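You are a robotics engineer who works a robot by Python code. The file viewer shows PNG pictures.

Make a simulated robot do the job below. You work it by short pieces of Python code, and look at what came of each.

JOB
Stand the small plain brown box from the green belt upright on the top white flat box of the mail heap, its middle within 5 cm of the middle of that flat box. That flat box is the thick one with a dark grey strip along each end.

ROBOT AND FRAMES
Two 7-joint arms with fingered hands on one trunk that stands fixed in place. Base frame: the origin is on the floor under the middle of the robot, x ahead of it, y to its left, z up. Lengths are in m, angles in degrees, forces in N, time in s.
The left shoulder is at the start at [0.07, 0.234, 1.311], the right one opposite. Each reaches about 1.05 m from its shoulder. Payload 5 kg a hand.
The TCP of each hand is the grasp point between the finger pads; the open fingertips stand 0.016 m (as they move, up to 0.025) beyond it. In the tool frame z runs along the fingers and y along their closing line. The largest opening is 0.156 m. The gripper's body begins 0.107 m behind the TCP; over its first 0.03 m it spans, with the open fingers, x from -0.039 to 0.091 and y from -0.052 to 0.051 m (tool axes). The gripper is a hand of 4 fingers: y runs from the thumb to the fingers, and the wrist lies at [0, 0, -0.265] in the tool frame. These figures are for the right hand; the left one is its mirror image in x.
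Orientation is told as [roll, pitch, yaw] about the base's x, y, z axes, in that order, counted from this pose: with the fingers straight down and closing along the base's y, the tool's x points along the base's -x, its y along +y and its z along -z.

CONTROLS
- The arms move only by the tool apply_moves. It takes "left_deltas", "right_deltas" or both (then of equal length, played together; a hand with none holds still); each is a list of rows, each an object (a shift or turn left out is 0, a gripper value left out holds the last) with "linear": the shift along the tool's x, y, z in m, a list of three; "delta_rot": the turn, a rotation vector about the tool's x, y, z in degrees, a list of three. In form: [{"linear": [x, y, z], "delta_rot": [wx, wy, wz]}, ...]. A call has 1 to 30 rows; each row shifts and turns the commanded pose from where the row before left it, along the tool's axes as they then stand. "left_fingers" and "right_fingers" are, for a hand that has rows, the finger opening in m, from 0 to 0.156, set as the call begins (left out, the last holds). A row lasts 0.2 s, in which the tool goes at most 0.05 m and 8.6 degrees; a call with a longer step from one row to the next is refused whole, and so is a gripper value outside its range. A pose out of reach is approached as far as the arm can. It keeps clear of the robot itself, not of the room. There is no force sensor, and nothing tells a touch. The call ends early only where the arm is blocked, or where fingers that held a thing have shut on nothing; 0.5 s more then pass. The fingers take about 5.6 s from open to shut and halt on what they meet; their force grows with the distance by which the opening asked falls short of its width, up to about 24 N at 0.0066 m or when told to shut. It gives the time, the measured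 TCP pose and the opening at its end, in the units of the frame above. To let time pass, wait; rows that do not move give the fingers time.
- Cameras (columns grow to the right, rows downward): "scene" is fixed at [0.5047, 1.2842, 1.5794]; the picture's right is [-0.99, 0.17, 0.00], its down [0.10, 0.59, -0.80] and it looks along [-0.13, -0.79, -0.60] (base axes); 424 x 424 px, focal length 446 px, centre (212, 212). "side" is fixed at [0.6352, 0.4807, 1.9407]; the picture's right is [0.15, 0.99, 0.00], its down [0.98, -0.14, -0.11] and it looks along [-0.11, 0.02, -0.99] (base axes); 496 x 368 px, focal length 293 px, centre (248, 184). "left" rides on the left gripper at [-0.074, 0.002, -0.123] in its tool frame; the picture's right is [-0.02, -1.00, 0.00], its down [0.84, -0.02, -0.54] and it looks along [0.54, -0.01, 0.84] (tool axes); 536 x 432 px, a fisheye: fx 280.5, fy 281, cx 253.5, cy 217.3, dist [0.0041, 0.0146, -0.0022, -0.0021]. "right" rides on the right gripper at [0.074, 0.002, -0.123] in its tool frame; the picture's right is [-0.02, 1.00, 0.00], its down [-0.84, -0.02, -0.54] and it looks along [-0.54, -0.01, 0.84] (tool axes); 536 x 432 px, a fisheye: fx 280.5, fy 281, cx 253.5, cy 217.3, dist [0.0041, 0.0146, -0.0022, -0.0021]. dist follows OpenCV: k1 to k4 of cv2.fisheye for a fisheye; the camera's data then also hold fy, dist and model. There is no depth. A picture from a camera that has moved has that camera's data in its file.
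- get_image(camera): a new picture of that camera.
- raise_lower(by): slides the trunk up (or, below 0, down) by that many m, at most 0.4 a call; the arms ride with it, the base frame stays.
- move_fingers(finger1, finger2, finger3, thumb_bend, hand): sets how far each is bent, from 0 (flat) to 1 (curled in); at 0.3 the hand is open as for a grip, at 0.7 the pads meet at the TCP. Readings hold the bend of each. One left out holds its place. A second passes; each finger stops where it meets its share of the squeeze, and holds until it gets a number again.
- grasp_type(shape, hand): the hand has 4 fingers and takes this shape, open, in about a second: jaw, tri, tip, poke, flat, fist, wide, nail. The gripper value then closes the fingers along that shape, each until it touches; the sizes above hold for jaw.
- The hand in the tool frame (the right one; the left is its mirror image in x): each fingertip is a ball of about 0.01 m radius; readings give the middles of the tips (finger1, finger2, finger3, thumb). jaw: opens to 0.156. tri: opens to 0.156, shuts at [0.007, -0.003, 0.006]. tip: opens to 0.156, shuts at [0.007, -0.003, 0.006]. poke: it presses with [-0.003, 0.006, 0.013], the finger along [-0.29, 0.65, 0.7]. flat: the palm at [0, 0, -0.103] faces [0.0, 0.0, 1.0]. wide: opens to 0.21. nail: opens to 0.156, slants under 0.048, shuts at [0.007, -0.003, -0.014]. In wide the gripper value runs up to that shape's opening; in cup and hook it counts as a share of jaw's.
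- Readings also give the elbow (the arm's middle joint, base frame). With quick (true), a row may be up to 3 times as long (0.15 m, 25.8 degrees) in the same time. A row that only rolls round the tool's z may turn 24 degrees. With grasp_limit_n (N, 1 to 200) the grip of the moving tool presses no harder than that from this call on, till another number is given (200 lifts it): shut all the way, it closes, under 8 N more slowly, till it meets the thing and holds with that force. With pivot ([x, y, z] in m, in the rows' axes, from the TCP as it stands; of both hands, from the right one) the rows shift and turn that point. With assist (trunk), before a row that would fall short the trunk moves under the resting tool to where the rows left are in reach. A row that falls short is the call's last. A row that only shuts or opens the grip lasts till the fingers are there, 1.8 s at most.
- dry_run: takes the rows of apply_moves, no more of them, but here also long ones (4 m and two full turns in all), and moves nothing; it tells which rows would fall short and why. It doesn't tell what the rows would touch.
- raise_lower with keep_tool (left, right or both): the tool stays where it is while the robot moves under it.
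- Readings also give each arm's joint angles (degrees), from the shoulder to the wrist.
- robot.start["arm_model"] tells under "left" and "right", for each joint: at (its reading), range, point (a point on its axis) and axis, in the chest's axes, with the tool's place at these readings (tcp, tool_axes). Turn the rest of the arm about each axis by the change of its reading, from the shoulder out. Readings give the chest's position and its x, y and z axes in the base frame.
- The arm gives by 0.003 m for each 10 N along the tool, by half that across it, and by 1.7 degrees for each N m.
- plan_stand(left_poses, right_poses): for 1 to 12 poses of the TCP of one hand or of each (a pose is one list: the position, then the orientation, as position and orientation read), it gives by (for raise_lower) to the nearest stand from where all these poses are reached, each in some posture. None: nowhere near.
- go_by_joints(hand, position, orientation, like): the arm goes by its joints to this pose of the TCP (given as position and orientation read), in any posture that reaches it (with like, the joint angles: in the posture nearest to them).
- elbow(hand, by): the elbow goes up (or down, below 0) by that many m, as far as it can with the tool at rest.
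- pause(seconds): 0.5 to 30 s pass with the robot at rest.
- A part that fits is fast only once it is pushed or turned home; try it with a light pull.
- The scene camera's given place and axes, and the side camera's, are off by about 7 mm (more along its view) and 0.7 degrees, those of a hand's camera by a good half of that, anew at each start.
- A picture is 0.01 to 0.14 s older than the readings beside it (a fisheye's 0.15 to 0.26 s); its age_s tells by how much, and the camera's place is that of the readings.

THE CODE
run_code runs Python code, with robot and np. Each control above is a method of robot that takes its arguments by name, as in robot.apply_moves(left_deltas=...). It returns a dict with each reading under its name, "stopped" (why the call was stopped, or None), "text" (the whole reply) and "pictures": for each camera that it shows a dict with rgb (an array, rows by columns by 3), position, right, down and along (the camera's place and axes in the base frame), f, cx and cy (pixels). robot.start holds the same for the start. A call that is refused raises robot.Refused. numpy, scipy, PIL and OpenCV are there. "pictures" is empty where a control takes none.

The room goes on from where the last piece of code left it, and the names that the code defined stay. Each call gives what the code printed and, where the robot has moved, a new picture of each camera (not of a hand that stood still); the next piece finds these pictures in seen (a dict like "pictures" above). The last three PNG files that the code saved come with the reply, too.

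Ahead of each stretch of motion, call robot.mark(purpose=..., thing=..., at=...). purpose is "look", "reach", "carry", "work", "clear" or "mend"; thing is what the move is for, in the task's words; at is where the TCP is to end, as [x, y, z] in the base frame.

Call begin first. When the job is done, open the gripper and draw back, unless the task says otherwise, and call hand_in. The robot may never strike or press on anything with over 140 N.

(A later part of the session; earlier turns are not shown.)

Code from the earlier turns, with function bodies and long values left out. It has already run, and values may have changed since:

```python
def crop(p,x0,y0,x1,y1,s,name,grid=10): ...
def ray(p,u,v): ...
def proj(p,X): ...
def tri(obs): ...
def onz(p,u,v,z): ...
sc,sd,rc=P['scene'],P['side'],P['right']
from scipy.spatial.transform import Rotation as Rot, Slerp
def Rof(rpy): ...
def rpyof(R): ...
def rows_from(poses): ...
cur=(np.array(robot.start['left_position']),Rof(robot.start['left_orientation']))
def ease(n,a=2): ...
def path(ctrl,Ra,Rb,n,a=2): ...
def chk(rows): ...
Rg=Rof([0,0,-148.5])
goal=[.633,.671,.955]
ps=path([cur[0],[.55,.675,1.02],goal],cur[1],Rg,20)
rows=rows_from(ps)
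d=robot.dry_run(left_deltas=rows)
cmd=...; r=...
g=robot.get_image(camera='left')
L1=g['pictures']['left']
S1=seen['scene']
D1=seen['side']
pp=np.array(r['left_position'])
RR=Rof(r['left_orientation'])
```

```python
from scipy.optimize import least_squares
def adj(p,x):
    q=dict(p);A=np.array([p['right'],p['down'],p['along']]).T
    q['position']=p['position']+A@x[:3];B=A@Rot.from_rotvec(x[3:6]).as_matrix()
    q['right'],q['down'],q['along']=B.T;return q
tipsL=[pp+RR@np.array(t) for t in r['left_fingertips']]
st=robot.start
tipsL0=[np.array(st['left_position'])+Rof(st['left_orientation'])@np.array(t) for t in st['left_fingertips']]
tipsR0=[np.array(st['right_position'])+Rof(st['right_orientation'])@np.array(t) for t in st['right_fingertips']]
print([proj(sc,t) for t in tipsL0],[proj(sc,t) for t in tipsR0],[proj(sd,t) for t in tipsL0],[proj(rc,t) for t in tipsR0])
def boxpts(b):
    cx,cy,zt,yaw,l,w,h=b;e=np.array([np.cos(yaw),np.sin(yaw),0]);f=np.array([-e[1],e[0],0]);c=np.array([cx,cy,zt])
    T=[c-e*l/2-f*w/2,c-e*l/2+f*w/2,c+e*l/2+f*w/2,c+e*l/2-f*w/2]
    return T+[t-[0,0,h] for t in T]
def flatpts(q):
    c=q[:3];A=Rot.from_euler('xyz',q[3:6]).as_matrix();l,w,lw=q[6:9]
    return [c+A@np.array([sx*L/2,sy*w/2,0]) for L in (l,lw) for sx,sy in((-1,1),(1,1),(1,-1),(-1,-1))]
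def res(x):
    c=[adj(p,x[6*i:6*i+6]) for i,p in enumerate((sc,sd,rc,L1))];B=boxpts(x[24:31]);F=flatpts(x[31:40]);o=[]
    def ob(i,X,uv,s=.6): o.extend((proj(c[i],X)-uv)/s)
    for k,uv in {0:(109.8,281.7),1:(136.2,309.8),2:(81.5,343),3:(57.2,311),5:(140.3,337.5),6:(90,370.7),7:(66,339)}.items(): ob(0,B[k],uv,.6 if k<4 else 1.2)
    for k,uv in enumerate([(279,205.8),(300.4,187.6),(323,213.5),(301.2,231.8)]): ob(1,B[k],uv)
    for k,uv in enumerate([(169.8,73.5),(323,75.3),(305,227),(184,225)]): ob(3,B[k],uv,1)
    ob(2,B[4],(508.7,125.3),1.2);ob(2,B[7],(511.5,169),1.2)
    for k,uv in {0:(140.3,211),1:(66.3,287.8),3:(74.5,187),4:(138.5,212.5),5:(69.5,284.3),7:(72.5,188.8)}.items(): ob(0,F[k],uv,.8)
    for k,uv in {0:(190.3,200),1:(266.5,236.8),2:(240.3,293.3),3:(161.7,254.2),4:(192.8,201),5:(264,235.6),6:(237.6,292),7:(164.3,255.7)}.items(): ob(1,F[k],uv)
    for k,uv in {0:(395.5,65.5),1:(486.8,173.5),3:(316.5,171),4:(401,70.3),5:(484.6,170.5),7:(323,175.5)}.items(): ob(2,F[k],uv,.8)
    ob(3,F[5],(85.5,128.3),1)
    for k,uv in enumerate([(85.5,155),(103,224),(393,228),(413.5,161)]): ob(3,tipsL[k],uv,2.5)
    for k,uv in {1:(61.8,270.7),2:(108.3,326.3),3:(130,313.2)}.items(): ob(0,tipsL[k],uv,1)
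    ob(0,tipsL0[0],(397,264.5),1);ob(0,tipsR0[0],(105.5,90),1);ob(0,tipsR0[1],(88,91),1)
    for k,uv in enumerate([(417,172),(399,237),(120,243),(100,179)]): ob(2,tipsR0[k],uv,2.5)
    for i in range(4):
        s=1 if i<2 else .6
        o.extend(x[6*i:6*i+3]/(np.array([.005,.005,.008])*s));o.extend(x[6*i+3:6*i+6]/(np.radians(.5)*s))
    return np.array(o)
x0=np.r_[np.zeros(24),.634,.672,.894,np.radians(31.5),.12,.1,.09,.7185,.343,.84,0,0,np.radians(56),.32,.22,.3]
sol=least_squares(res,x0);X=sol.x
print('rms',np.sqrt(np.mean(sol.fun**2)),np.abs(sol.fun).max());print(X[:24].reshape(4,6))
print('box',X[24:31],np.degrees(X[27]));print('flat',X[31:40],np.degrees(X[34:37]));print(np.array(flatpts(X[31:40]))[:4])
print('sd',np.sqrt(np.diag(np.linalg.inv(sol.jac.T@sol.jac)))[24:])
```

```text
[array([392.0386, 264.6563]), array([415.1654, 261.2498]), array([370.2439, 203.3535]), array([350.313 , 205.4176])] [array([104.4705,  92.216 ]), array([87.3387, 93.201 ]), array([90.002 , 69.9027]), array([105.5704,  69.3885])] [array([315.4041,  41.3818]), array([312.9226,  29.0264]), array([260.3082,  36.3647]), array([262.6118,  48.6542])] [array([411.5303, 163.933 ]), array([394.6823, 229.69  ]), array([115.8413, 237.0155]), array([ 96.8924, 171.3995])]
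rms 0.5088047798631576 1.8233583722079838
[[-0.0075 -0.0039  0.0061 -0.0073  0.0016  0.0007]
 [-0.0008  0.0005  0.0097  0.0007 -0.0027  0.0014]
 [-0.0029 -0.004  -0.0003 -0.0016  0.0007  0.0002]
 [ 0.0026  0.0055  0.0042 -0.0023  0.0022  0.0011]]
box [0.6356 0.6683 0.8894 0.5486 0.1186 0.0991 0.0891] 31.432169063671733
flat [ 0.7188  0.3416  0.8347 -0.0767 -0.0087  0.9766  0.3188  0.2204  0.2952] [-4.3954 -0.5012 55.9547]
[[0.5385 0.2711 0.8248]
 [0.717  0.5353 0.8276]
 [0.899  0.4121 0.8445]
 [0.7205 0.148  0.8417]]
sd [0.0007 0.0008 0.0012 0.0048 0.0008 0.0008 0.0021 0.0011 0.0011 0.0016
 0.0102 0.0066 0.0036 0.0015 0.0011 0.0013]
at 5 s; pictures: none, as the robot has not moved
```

```python
goal=[.636,.6685,.856]
ps=path([cmd[0],goal],cmd[1],Rg,7);rows=rows_from(ps);chk(rows)
robot.mark(purpose='reach',thing='small plain brown box',at=goal)
r=robot.apply_moves(left_deltas=rows,left_fingers=0.128);print(r['text'][:500]);cmd=ps[-1]
if r['stopped'] is None and np.linalg.norm(np.array(r['left_position'])-goal)<.005:
    Lpre=robot.get_image(camera='left')['pictures']['left']
    r=robot.apply_moves(left_deltas=[{'linear':[0,0,0]}],left_fingers=0.0,grasp_limit_n=18);print(r['text'])
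```

```text
7 0.019815398053029516 5.892423347803747e-15
time_s: 6.4
left_position: [0.6339, 0.6669, 0.8538]
left_orientation: [-0.1, 0.1, -148.6]
left_grip_width: 0.1094
left_shape: jaw
left_bend: [0.44, 0.44, 0.41, 0.44]
left_fingertips: [[-0.0221, 0.0614, 0.008], [0.0224, 0.0608, 0.0082], [0.0217, -0.0659, 0.0067], [-0.0226, -0.0667, 0.0062]]
left_joint angles: [71.3, 7.5, 93.1, 60.1, 105.8, 80.2, 52.0]
left_elbow: [0.3935, 0.311, 1.1968]
right_position: [0.6151, 0.0496, 1.1315]
right_orientation: [0.1, -0.1, -0.1]
right_grip_width: 0.1558
right_sh
time_s: 7.3
left_position: [0.6344, 0.6665, 0.8533]
left_orientation: [0.0, -0.1, -148.6]
left_grip_width: 0.0942
left_shape: jaw
left_bend: [0.47, 0.47, 0.46, 0.46]
left_fingertips: [[-0.022, 0.0544, 0.0074], [0.0223, 0.0549, 0.0077], [0.0216, -0.0568, 0.0067], [-0.0217, -0.0564, 0.0071]]
left_joint angles: [71.3, 7.7, 93.3, 59.9, 105.9, 80.4, 52.0]
left_elbow: [0.3948, 0.3144, 1.2001]
right_position: [0.6153, 0.051, 1.1317]
right_orientation: [0.1, -0.1, 0.0]
right_grip_width: 0.1558
right_shape: jaw
right_bend: [0.3, 0.3, 0.3, 0.3]
right_fingertips: [[0.0222, 0.0869, 0.006], [-0.0215, 0.0868, 0.0058], [-0.0225, -0.0869, 0.0048], [0.0218, -0.0865, 0.0057]]
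right_joint angles: [74.1, 14.5, -61.9, 95.0, 75.3, -114.5, -16.6]
right_elbow: [0.4066, -0.2936, 1.2299]
left joints allow a turn about the tool's z of: [230.0, -120.0]
trunk travel left (down, up): [-0.697, 0.243]
chest position: [0.0008, 0.0003, 1.3106]
chest axes: [[1.0, -0.0002, -0.0003], [0.0002, 1.0, -0.0004], [0.0003, 0.0004, 1.0]]
at 7 s; pictures: scene, left, side
```

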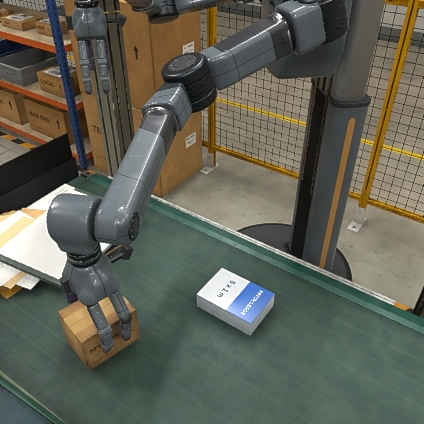

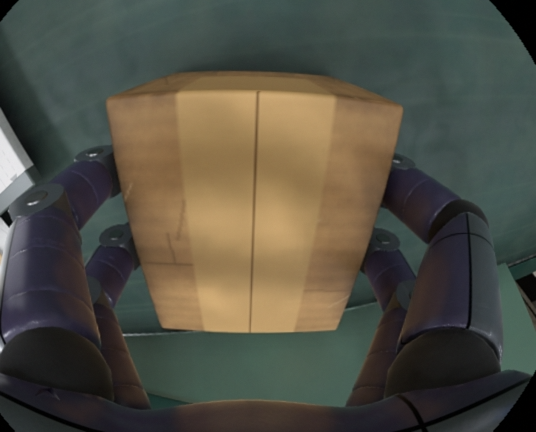

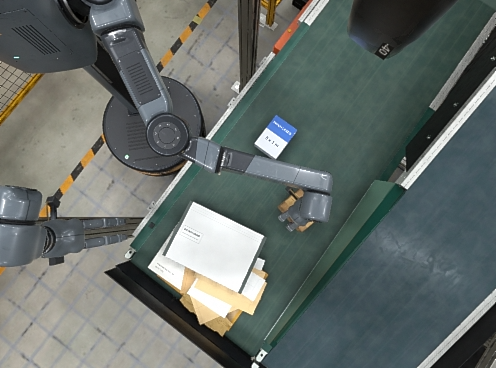

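```python
Lg=robot.get_image(camera='left')['pictures']['left'];rg=r
A=Rot.from_euler('xyz',X[34:37]).as_matrix();nrm=A[:,2];fc=X[31:34].copy()
ax=np.cross([0,0,1],nrm);Rp=Rot.from_rotvec(ax/np.linalg.norm(ax)*np.arcsin(np.linalg.norm(ax))).as_matrix()@Rg
spot=fc-0.008*A[:,1]
place=spot+nrm*0.0533
goal=place+[0,0,.025]
print(nrm,spot,place,rpyof(Rp))
ps=path([cmd[0],cmd[0]+[0,0,.13],cmd[0]+[0,0,.14],goal+[0,0,.09],goal+[0,0,.07],goal],cmd[1],Rg,22)
sl=Slerp([0,1],Rot.from_matrix([Rg,Rp]))
ps=[(p,sl(np.clip((i-5)/13,0,1)).as_matrix()) for i,(p,_) in enumerate(ps)]
rows=rows_from(ps);chk(rows);print(np.array([p for p,_ in ps]))
d=robot.dry_run(left_deltas=rows+rows_from([ps[-1],(place,Rp),(place+nrm*.12,Rp)]));print(d['text'])
if 'every row' in d['text']:
    robot.mark(purpose='carry',thing='small plain brown box',at=goal.tolist())
    r=robot.apply_moves(left_deltas=rows);print(r['text']);cmd=ps[-1]
```

```text
[-0.0684  0.0357  0.997 ] [0.7254 0.3372 0.8353] [0.7217 0.3391 0.8884] [   3.7961    2.2733 -148.4247]
22 0.02333115569175828 0.34029809135297223
[[0.636  0.6685 0.856 ]
 [0.636  0.6685 0.8638]
 [0.636  0.6683 0.8793]
 [0.6364 0.6668 0.9026]
 [0.6378 0.6617 0.9253]
 [0.6407 0.6503 0.9453]
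 [0.6452 0.633  0.9601]
 [0.6505 0.6126 0.9701]
 [0.6562 0.591  0.9769]
 [0.6619 0.5689 0.9816]
 [0.6677 0.5466 0.9848]
 [0.6736 0.5241 0.9868]
 [0.6794 0.5015 0.9879]
 [0.6853 0.4789 0.9881]
 [0.6912 0.4564 0.9875]
 [0.6971 0.4338 0.9858]
 [0.7029 0.4114 0.983 ]
 [0.7086 0.3893 0.9784]
 [0.7142 0.368  0.9708]
 [0.719  0.3496 0.9576]
 [0.7214 0.3403 0.9367]
 [0.7217 0.3391 0.9212]
 [0.7217 0.3391 0.9134]]
every row is in reach
left fingertips at the last pose, as now bent (base frame): [[0.722, 0.283, 1.003], [0.76, 0.306, 1.004], [0.702, 0.401, 0.997], [0.664, 0.378, 0.995]]
time_s: 13.7
left_position: [0.7219, 0.3361, 0.9128]
left_orientation: [3.9, 2.2, -148.7]
left_grip_width: 0.0936
left_shape: jaw
left_bend: [0.47, 0.47, 0.46, 0.46]
left_fingertips: [[-0.022, 0.0544, 0.0074], [0.0223, 0.0549, 0.0077], [0.0212, -0.0557, 0.0079], [-0.0217, -0.0564, 0.0071]]
left_joint angles: [109.7, -19.5, 136.5, 85.3, 68.7, 54.0, 68.8]
left_elbow: [0.4005, 0.1367, 1.4019]
right_position: [0.6145, 0.0493, 1.1322]
right_orientation: [0.1, -0.1, 0.0]
right_grip_width: 0.1558
right_shape: jaw
right_bend: [0.3, 0.3, 0.3, 0.3]
right_fingertips: [[0.0222, 0.0869, 0.006], [-0.0215, 0.0868, 0.0058], [-0.0225, -0.0869, 0.0048], [0.0218, -0.0865, 0.0057]]
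right_joint angles: [74.1, 14.6, -61.8, 95.0, 75.3, -114.5, -16.6]
right_elbow: [0.4066, -0.2936, 1.2299]
left joints allow a turn about the tool's z of: [240.0, -60.0]
trunk travel left (down, up): [-0.697, 0.243]
chest position: [0.0008, 0.0004, 1.3108]
chest axes: [[1.0, 0.0, -0.0005], [0.0, 1.0, -0.0002], [0.0005, 0.0002, 1.0]]
at 14 s; pictures: scene, left, side
```

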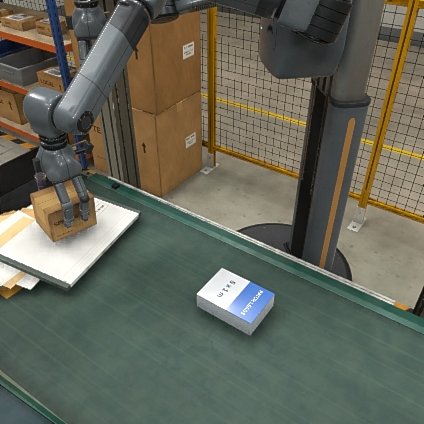

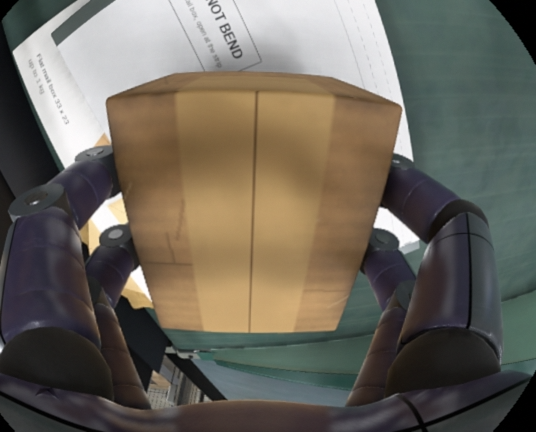

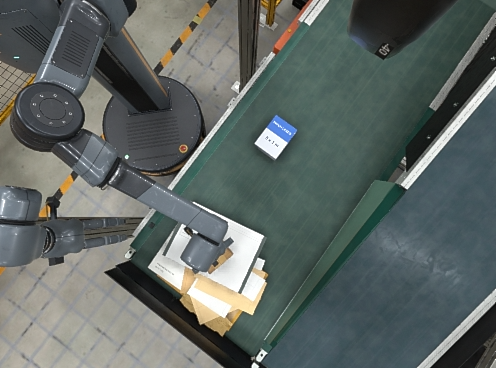

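```python
L2=robot.get_image(camera='left')['pictures']['left'];R2=robot.get_image(camera='right')['pictures']['right'];S2=seen['scene']
crop(L2,0,0,300,120,4,'a.png')
crop(R2,300,60,536,300,4,'b.png')
crop(S2,0,160,150,300,7,'c.png')
cS,cD,cR0,cL2,cR2=adj(sc,X[:6]),adj(sd,X[6:12]),adj(rc,X[12:18]),adj(L2,X[18:24]),adj(R2,X[12:18])
F=flatpts(X[31:40]);print([proj(cL2,F[k]) for k in (3,7)])
def hgt(p): return round(float((p-fc)@nrm),4)
for o in ([(cS,80,216.3),(cD,198.2,243.3),(cR0,392.7,161.5)],[(cS,91.5,220.7),(cD,203,232.7),(cR0,405.5,145),(cL2,261,62)]):
    t=tri(o);print(t,hgt(t[0]))
```

```text
[array([51.2887, 33.4306]), array([57.0758, 45.1408])]
(array([0.7009, 0.2837, 0.8362]), [0.0011, 0.0013, 0.0005]) 0.0007
(array([0.6691, 0.3052, 0.8337]), [0.0003, 0.0025, 0.0011, 0.0015]) 0.0012
at 14 s; pictures: a.png, b.png, c.png
```

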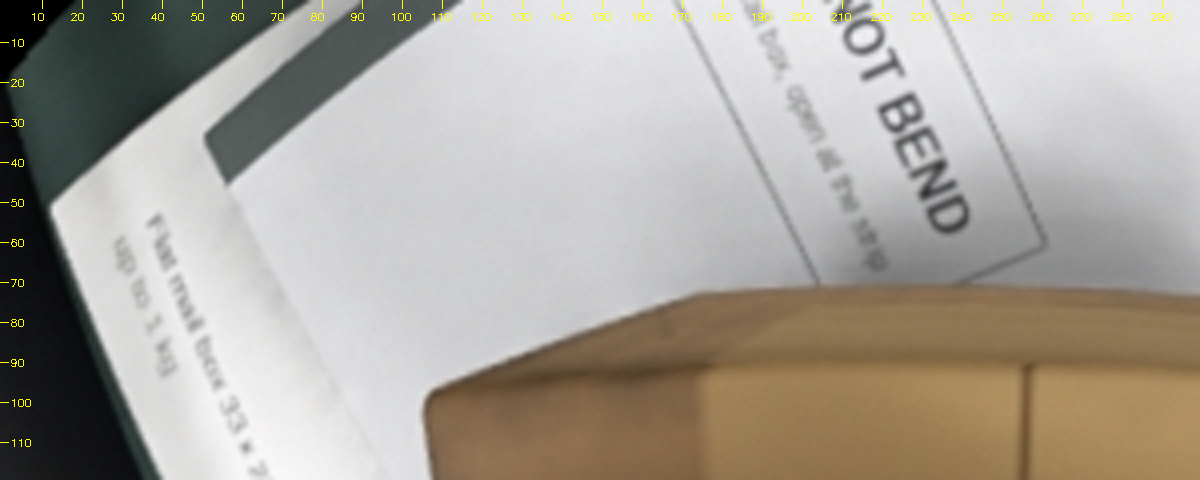

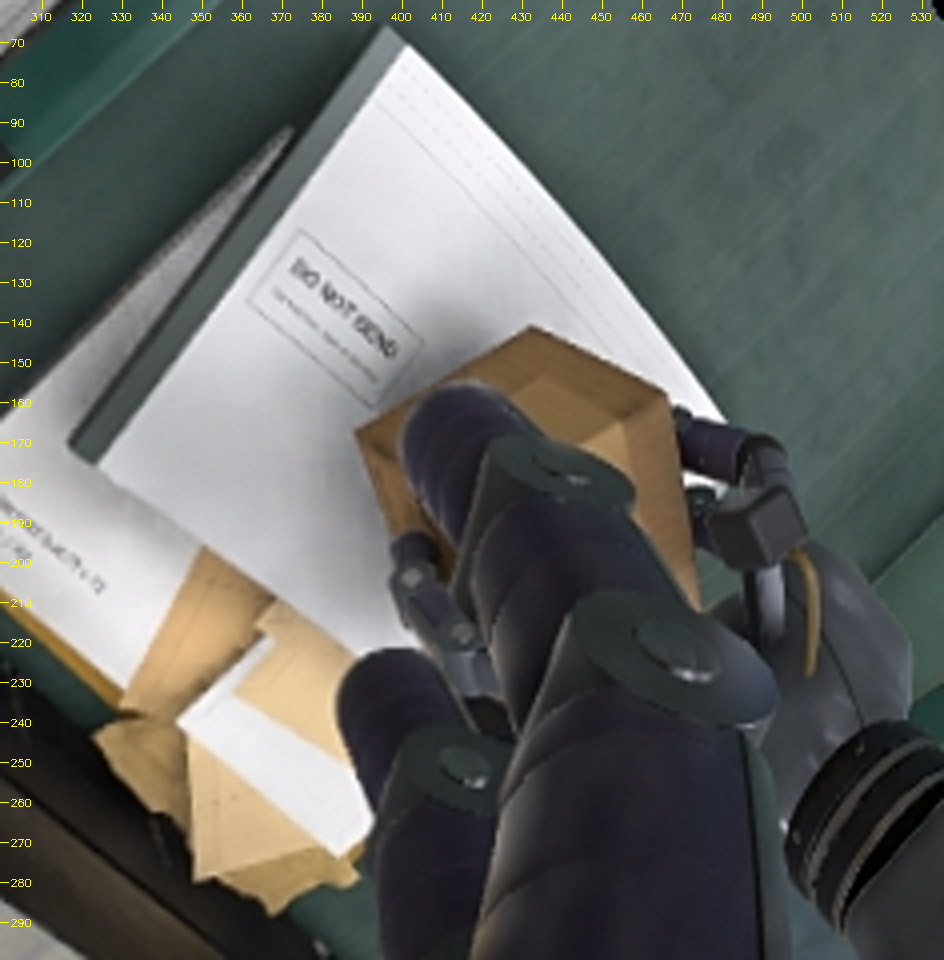

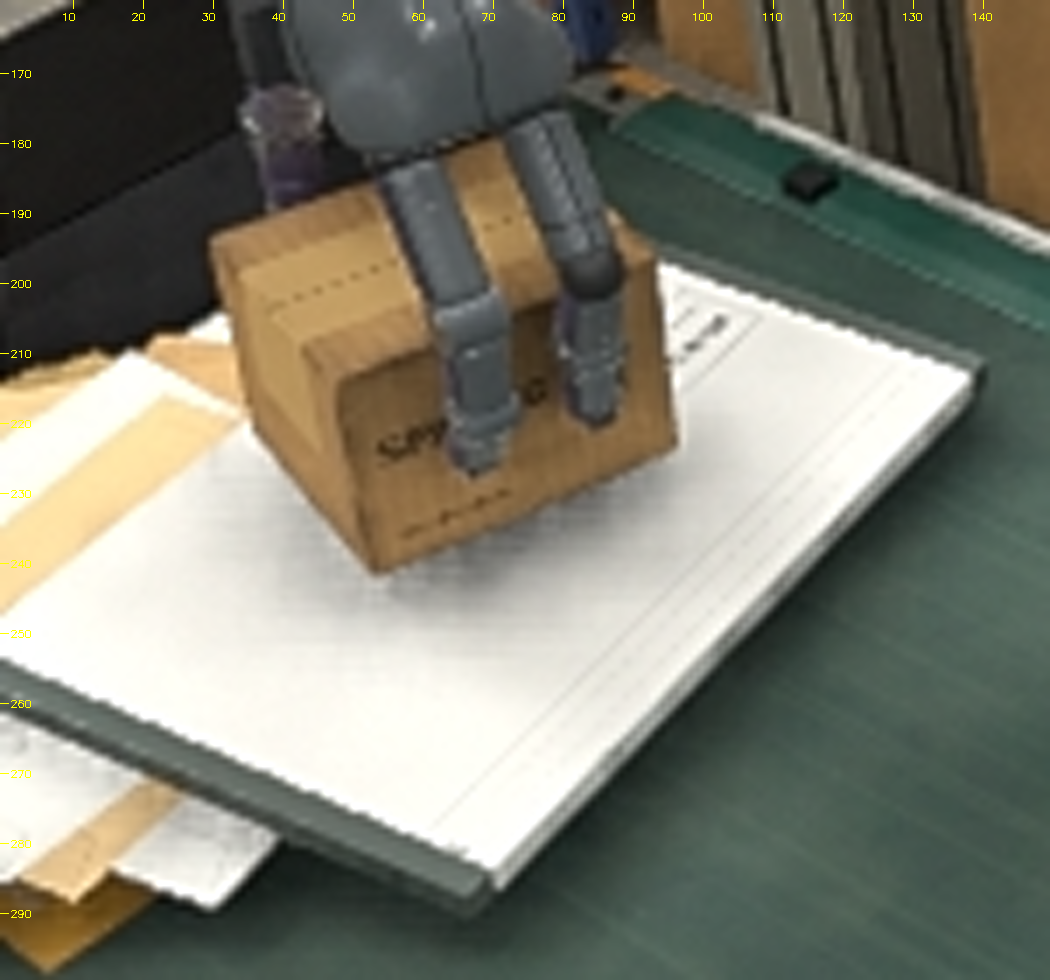

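```python
t=tri([(cS,96.7,222.8),(cR2,432.3,140.3),(cL2,332,76.5)]);print(t,hgt(t[0]))
t=tri([(cR2,388,167.5),(cL2,174.5,72.5)]);print(t,hgt(t[0]))
pg,Rgm=np.array(rg['left_position']),Rof(rg['left_orientation']);pn,Rn=np.array(r['left_position']),Rof(r['left_orientation'])
for b in boxpts(X[24:31]):
    q=pn+Rn@Rgm.T@(b-pg);print(q,hgt(q),proj(cS,q),proj(cR2,q),proj(cL2,q))
```

```text
(array([0.6518, 0.3442, 0.8548]), [0.0009, 0.0016, 0.001]) 0.0248
(array([0.7024, 0.263 , 0.8599]), [0.0015, 0.0015]) 0.0235
[0.6956 0.2662 0.9498] 0.1137 [ 74.1716 177.216 ] [416.7081 188.5481] [101.1502  97.5673]
[0.6444 0.3508 0.9431] 0.1135 [ 93.686  196.2381] [468.3711 155.6323] [407.3093 105.7399]
[0.7456 0.4124 0.9478] 0.1135 [ 47.5681 214.2058] [477.4474 216.3716] [338.3484 331.6629]
[0.7968 0.3278 0.9546] 0.1137 [ 29.2356 193.1323] [431.9997 246.5739] [158.6057 328.447 ]
[0.7018 0.2628 0.861 ] 0.0246 [ 78.0655 204.3882] [388.456  166.5265] [172.4883  73.6967]
[0.6506 0.3475 0.8543] 0.0244 [ 96.8171 223.789 ] [434.3169 138.9832] [335.4936  77.991 ]
[0.7518 0.4091 0.859 ] 0.0244 [ 53.2648 242.4752] [448.1645 193.5026] [313.0896 235.9989]
[0.803  0.3245 0.8657] 0.0246 [ 35.5562 221.0673] [407.1487 219.3071] [186.6551 233.3185]
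at 14 s; pictures: none, as the robot has not moved
```

```python
goal=cmd[0]+[0,0,-.025]
ps=path([cmd[0],goal],cmd[1],cmd[1],6);rows=rows_from(ps);chk(rows)
robot.mark(purpose='carry',thing='small plain brown box',at=goal.tolist())
r=robot.apply_moves(left_deltas=rows);print(r['text'][:420]);cmd=ps[-1]
L3=robot.get_image(camera='left')['pictures']['left'];R3=robot.get_image(camera='right')['pictures']['right'];S3=robot.get_image(camera='scene')['pictures']['scene']
crop(L3,0,0,300,120,4,'a.png')
crop(R3,300,60,536,300,4,'b.png')
crop(S3,0,160,150,300,7,'c.png')
pn,Rn=np.array(r['left_position']),Rof(r['left_orientation'])
print([hgt(pn+Rn@Rgm.T@(b-pg)) for b in boxpts(X[24:31])[4:]])
print([proj(adj(L3,X[18:24]),F[k]) for k in (3,7)])
```

```text
6 0.006250000000000088 0.0
time_s: 15.1
left_position: [0.72, 0.3372, 0.8881]
left_orientation: [3.8, 2.3, -148.5]
left_grip_width: 0.0935
left_shape: jaw
left_bend: [0.47, 0.47, 0.46, 0.46]
left_fingertips: [[-0.022, 0.0544, 0.0074], [0.0223, 0.0549, 0.0077], [0.0212, -0.0557, 0.0079], [-0.0217, -0.0564, 0.0071]]
left_joint angles: [107.9, -18.0, 137.8, 84.0, 68.7, 51.8, 68.6]
left_elbow: [0.4004, 0.1494, 1.3935]
right_position: [0.6145, 0.04
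[-0.0001, -0.0001, 0.0002, 0.0002]
[array([28.3019, 37.68  ]), array([34.3375, 50.1706])]
at 15 s; pictures: scene, left, side, a.png, b.png, c.png
```

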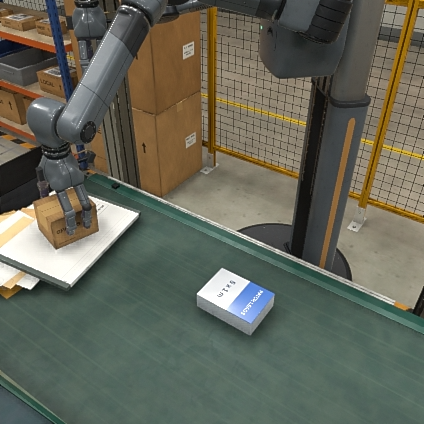

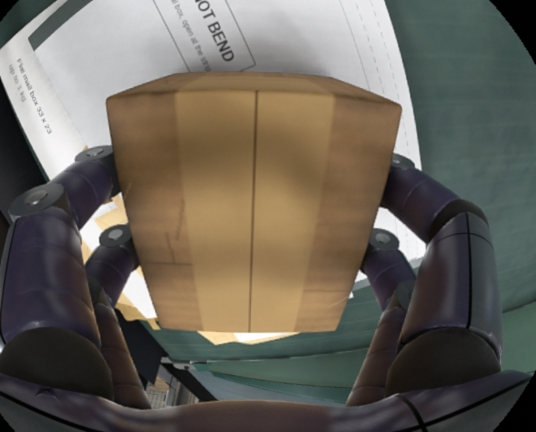

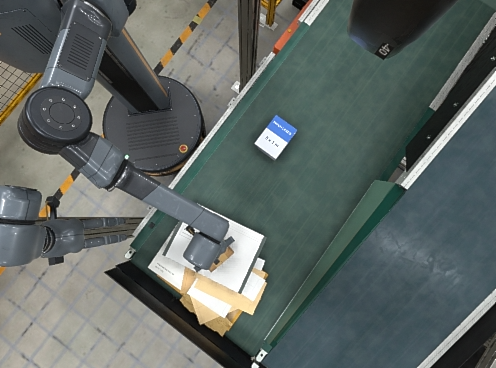

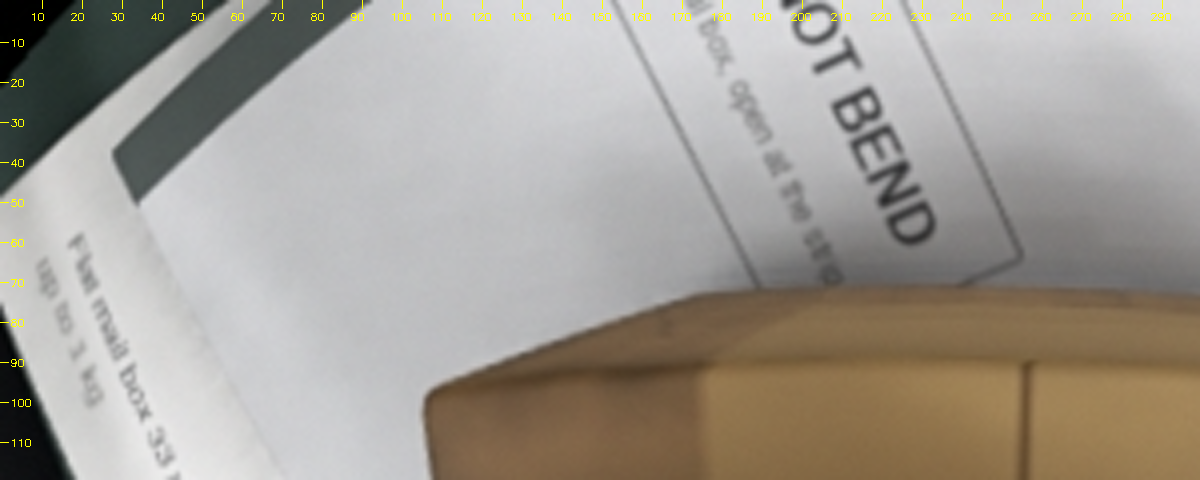

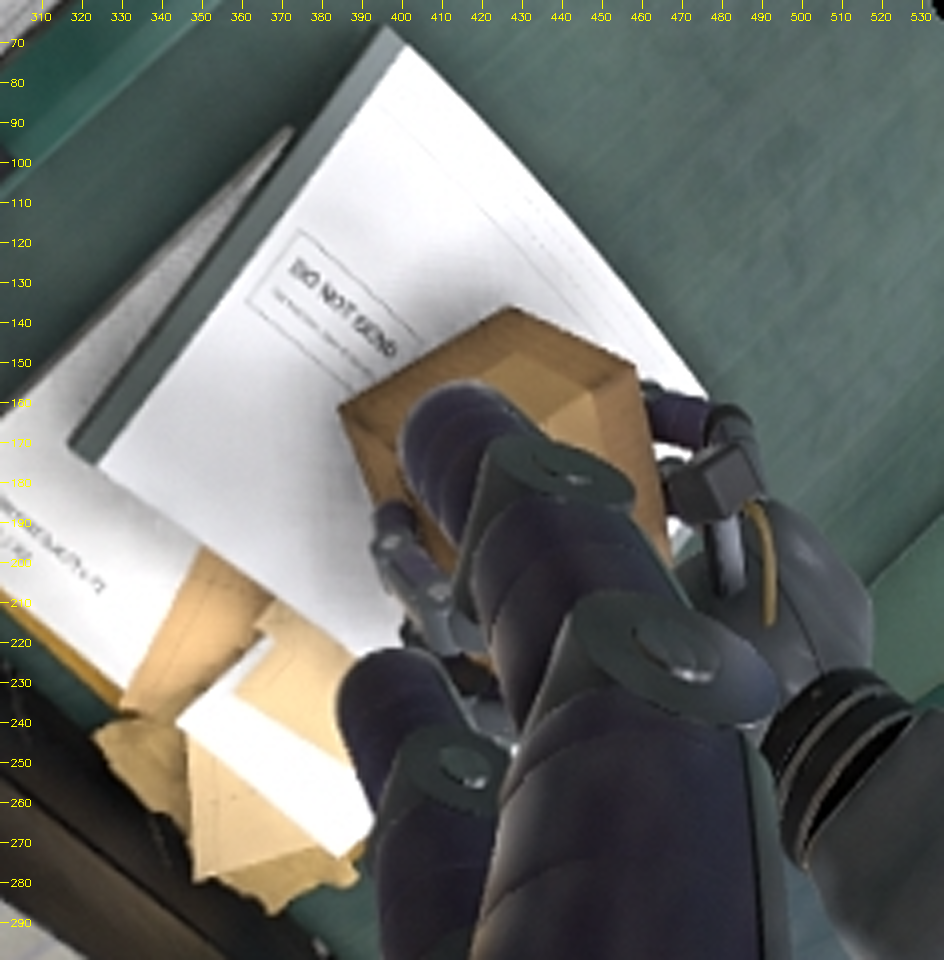

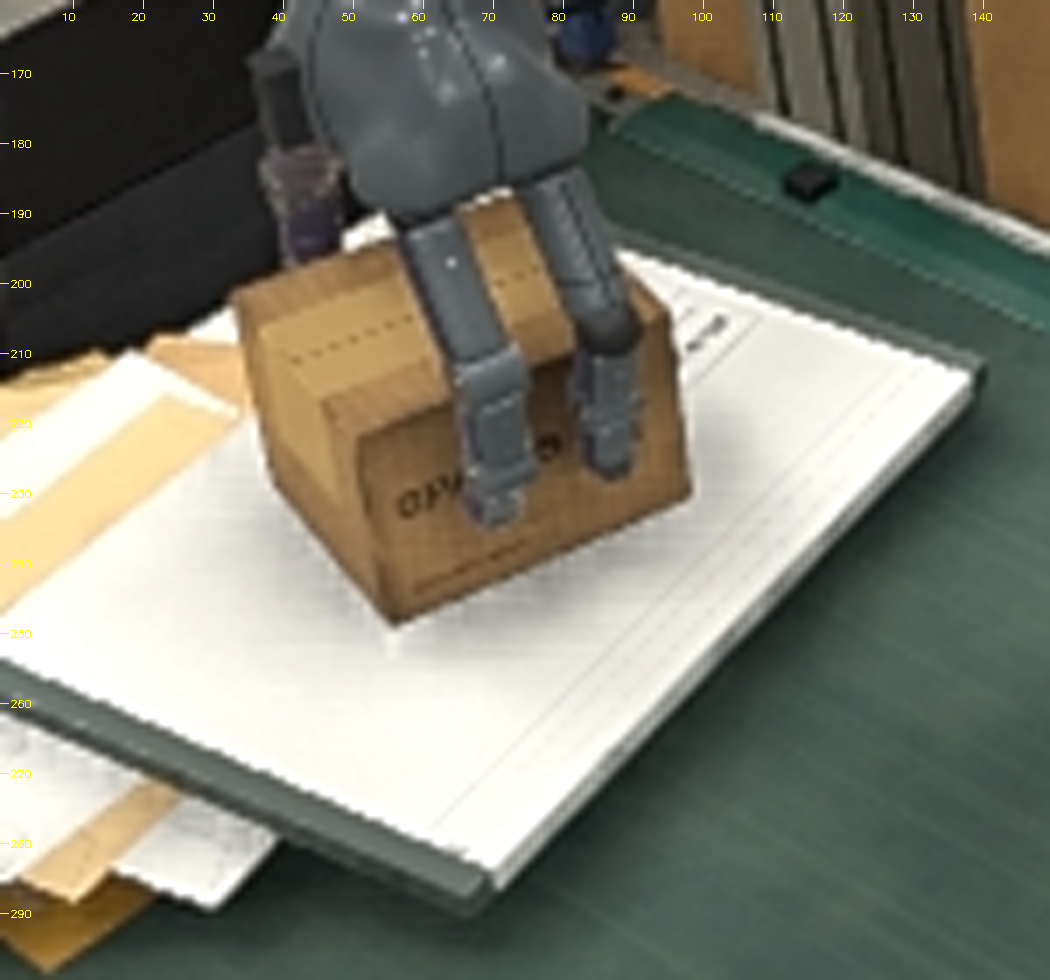

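```python
robot.mark(purpose='clear',thing='small plain brown box',at=cmd[0].tolist())
r=robot.apply_moves(left_deltas=[{'linear':[0,0,0]}],left_fingers=0.135);print(r['text'][:420])
```

```text
time_s: 16.7
left_position: [0.7213, 0.3376, 0.8873]
left_orientation: [3.9, 2.2, -148.6]
left_grip_width: 0.134
left_shape: jaw
left_bend: [0.36, 0.36, 0.36, 0.36]
left_fingertips: [[-0.0221, 0.0771, 0.0064], [0.0223, 0.0768, 0.006], [0.0224, -0.0781, 0.0062], [-0.0224, -0.0763, 0.0069]]
left_joint angles: [107.8, -18.0, 137.9, 84.0, 68.9, 51.7, 68.5]
left_elbow: [0.4004, 0.1494, 1.3935]
right_position: [0.6149, 0.0
at 17 s; pictures: scene, left, side
```

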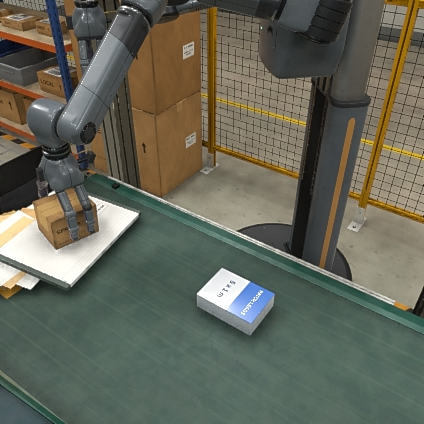

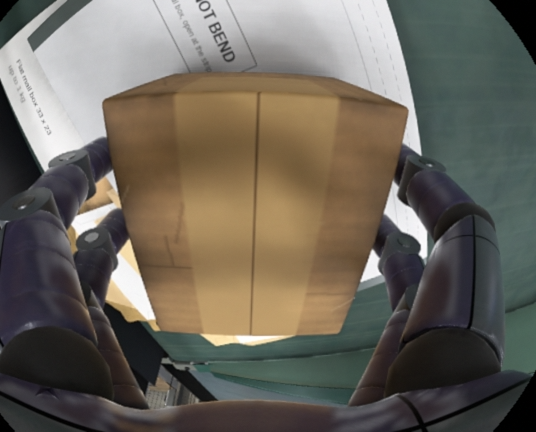

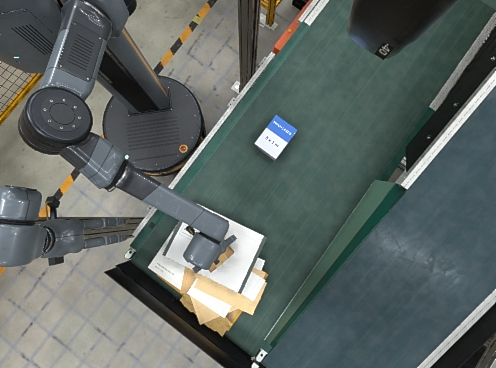

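```python
goal=cmd[0]+nrm*.17+[-.01,.07,0]
ps=path([cmd[0],cmd[0]+nrm*.10,cmd[0]+nrm*.14,goal],cmd[1],cmd[1],9);rows=rows_from(ps);chk(rows)
d=robot.dry_run(left_deltas=rows);print(d['text'])
if 'every row' in d['text']:
    robot.mark(purpose='clear',thing='small plain brown box',at=goal.tolist())
    r=robot.apply_moves(left_deltas=rows,left_fingers=0.156);print(r['text'][:420]);cmd=ps[-1]
L4=robot.get_image(camera='left')['pictures']['left'];S4=robot.get_image(camera='scene')['pictures']['scene'];D4=robot.get_image(camera='side')['pictures']['side']
crop(D4,135,185,285,345,6,'a.png');crop(S4,0,160,150,300,7,'c.png')
```

```text
9 0.028915364873766336 0.0
every row is in reach
left fingertips at the last pose, as now bent (base frame): [[0.72, 0.336, 1.055], [0.758, 0.359, 1.057], [0.678, 0.49, 1.047], [0.641, 0.467, 1.044]]
time_s: 19.7
left_position: [0.6987, 0.4127, 1.057]
left_orientation: [3.9, 2.2, -148.6]
left_grip_width: 0.1553
left_shape: jaw
left_bend: [0.3, 0.3, 0.3, 0.3]
left_fingertips: [[-0.0213, 0.0879, 0.0059], [0.0223, 0.0872, 0.006], [0.0216, -0.0884, 0.0065], [-0.0222, -0.0881, 0.0064]]
left_joint angles: [123.9, -14.8, 131.9, 89.1, 57.5, 63.4, 66.3]
left_elbow: [0.3688, 0.1677, 1.4846]
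right_position: [0.6149, 0.049,
at 20 s; pictures: scene, left, side, a.png, c.png
```

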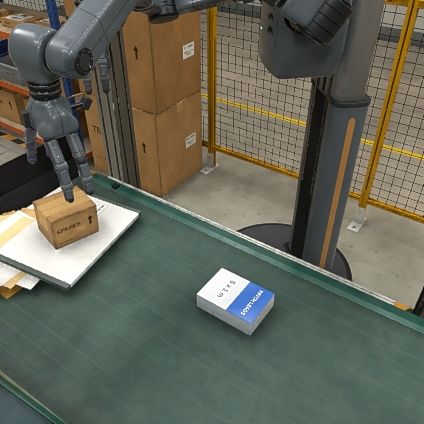

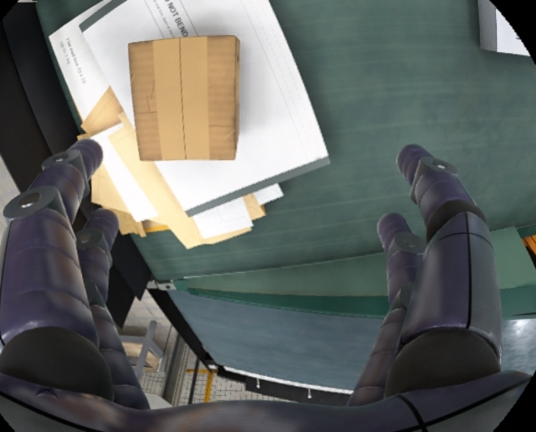

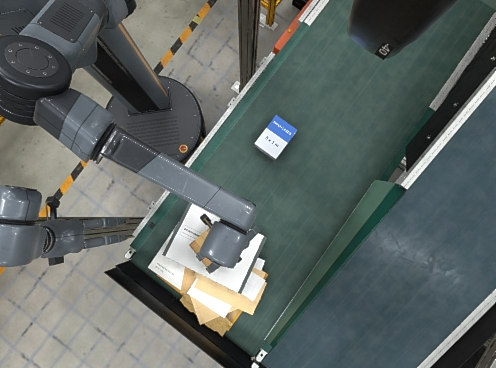

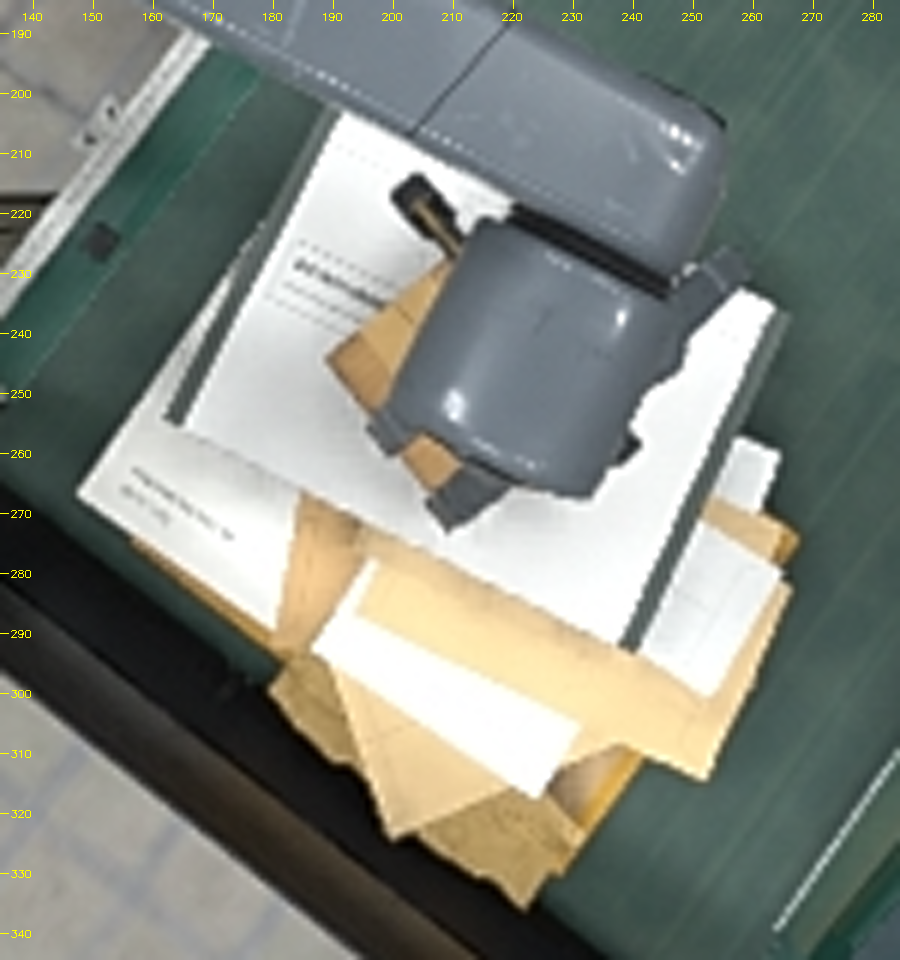

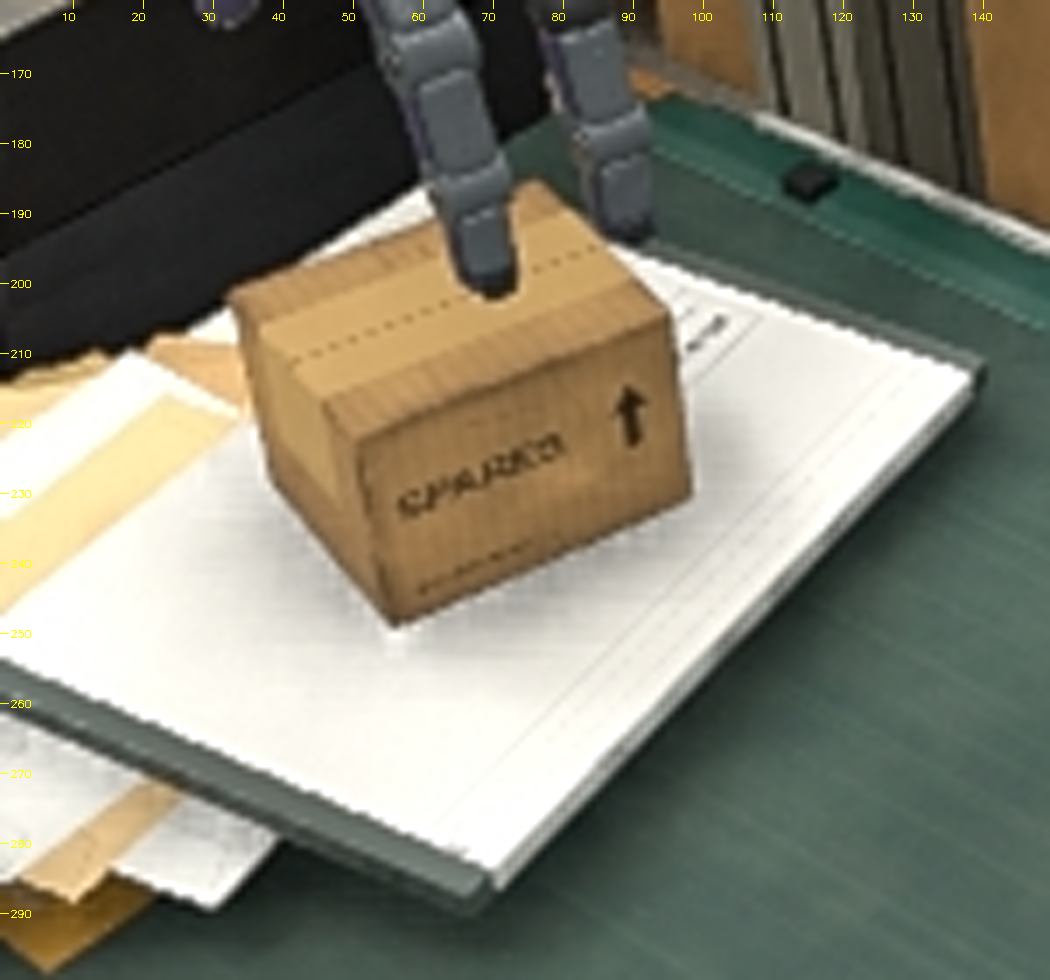

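```python
cL4=adj(L4,X[18:24])
T=[tri([(cS,*a),(cL4,*b)]) for a,b in [((76,185),(128,43)),((95.5,203.5),(236,35)),((50.7,222),(235,159.5)),((32,201.3),(139,160))]]
print(T);tc=np.mean([t[0] for t in T],0);mid=tc-nrm*.045
print(mid,np.linalg.norm((mid-fc)[:2]),[hgt(t[0]) for t in T])
```

```text
[(array([0.695 , 0.2654, 0.9249]), [0.0006, 0.0006]), (array([0.6432, 0.3507, 0.9207]), [0.0003, 0.0003]), (array([0.744 , 0.4121, 0.9243]), [0.0003, 0.0003]), (array([0.7969, 0.326 , 0.9287]), [0.0002, 0.0002])]
[0.7228 0.3369 0.8798] 0.006224076674688217 [0.0889, 0.0912, 0.0901, 0.0879]
at 20 s; pictures: none, as the robot has not moved
```

Request:
hand_in()

```text
Handed in.
```

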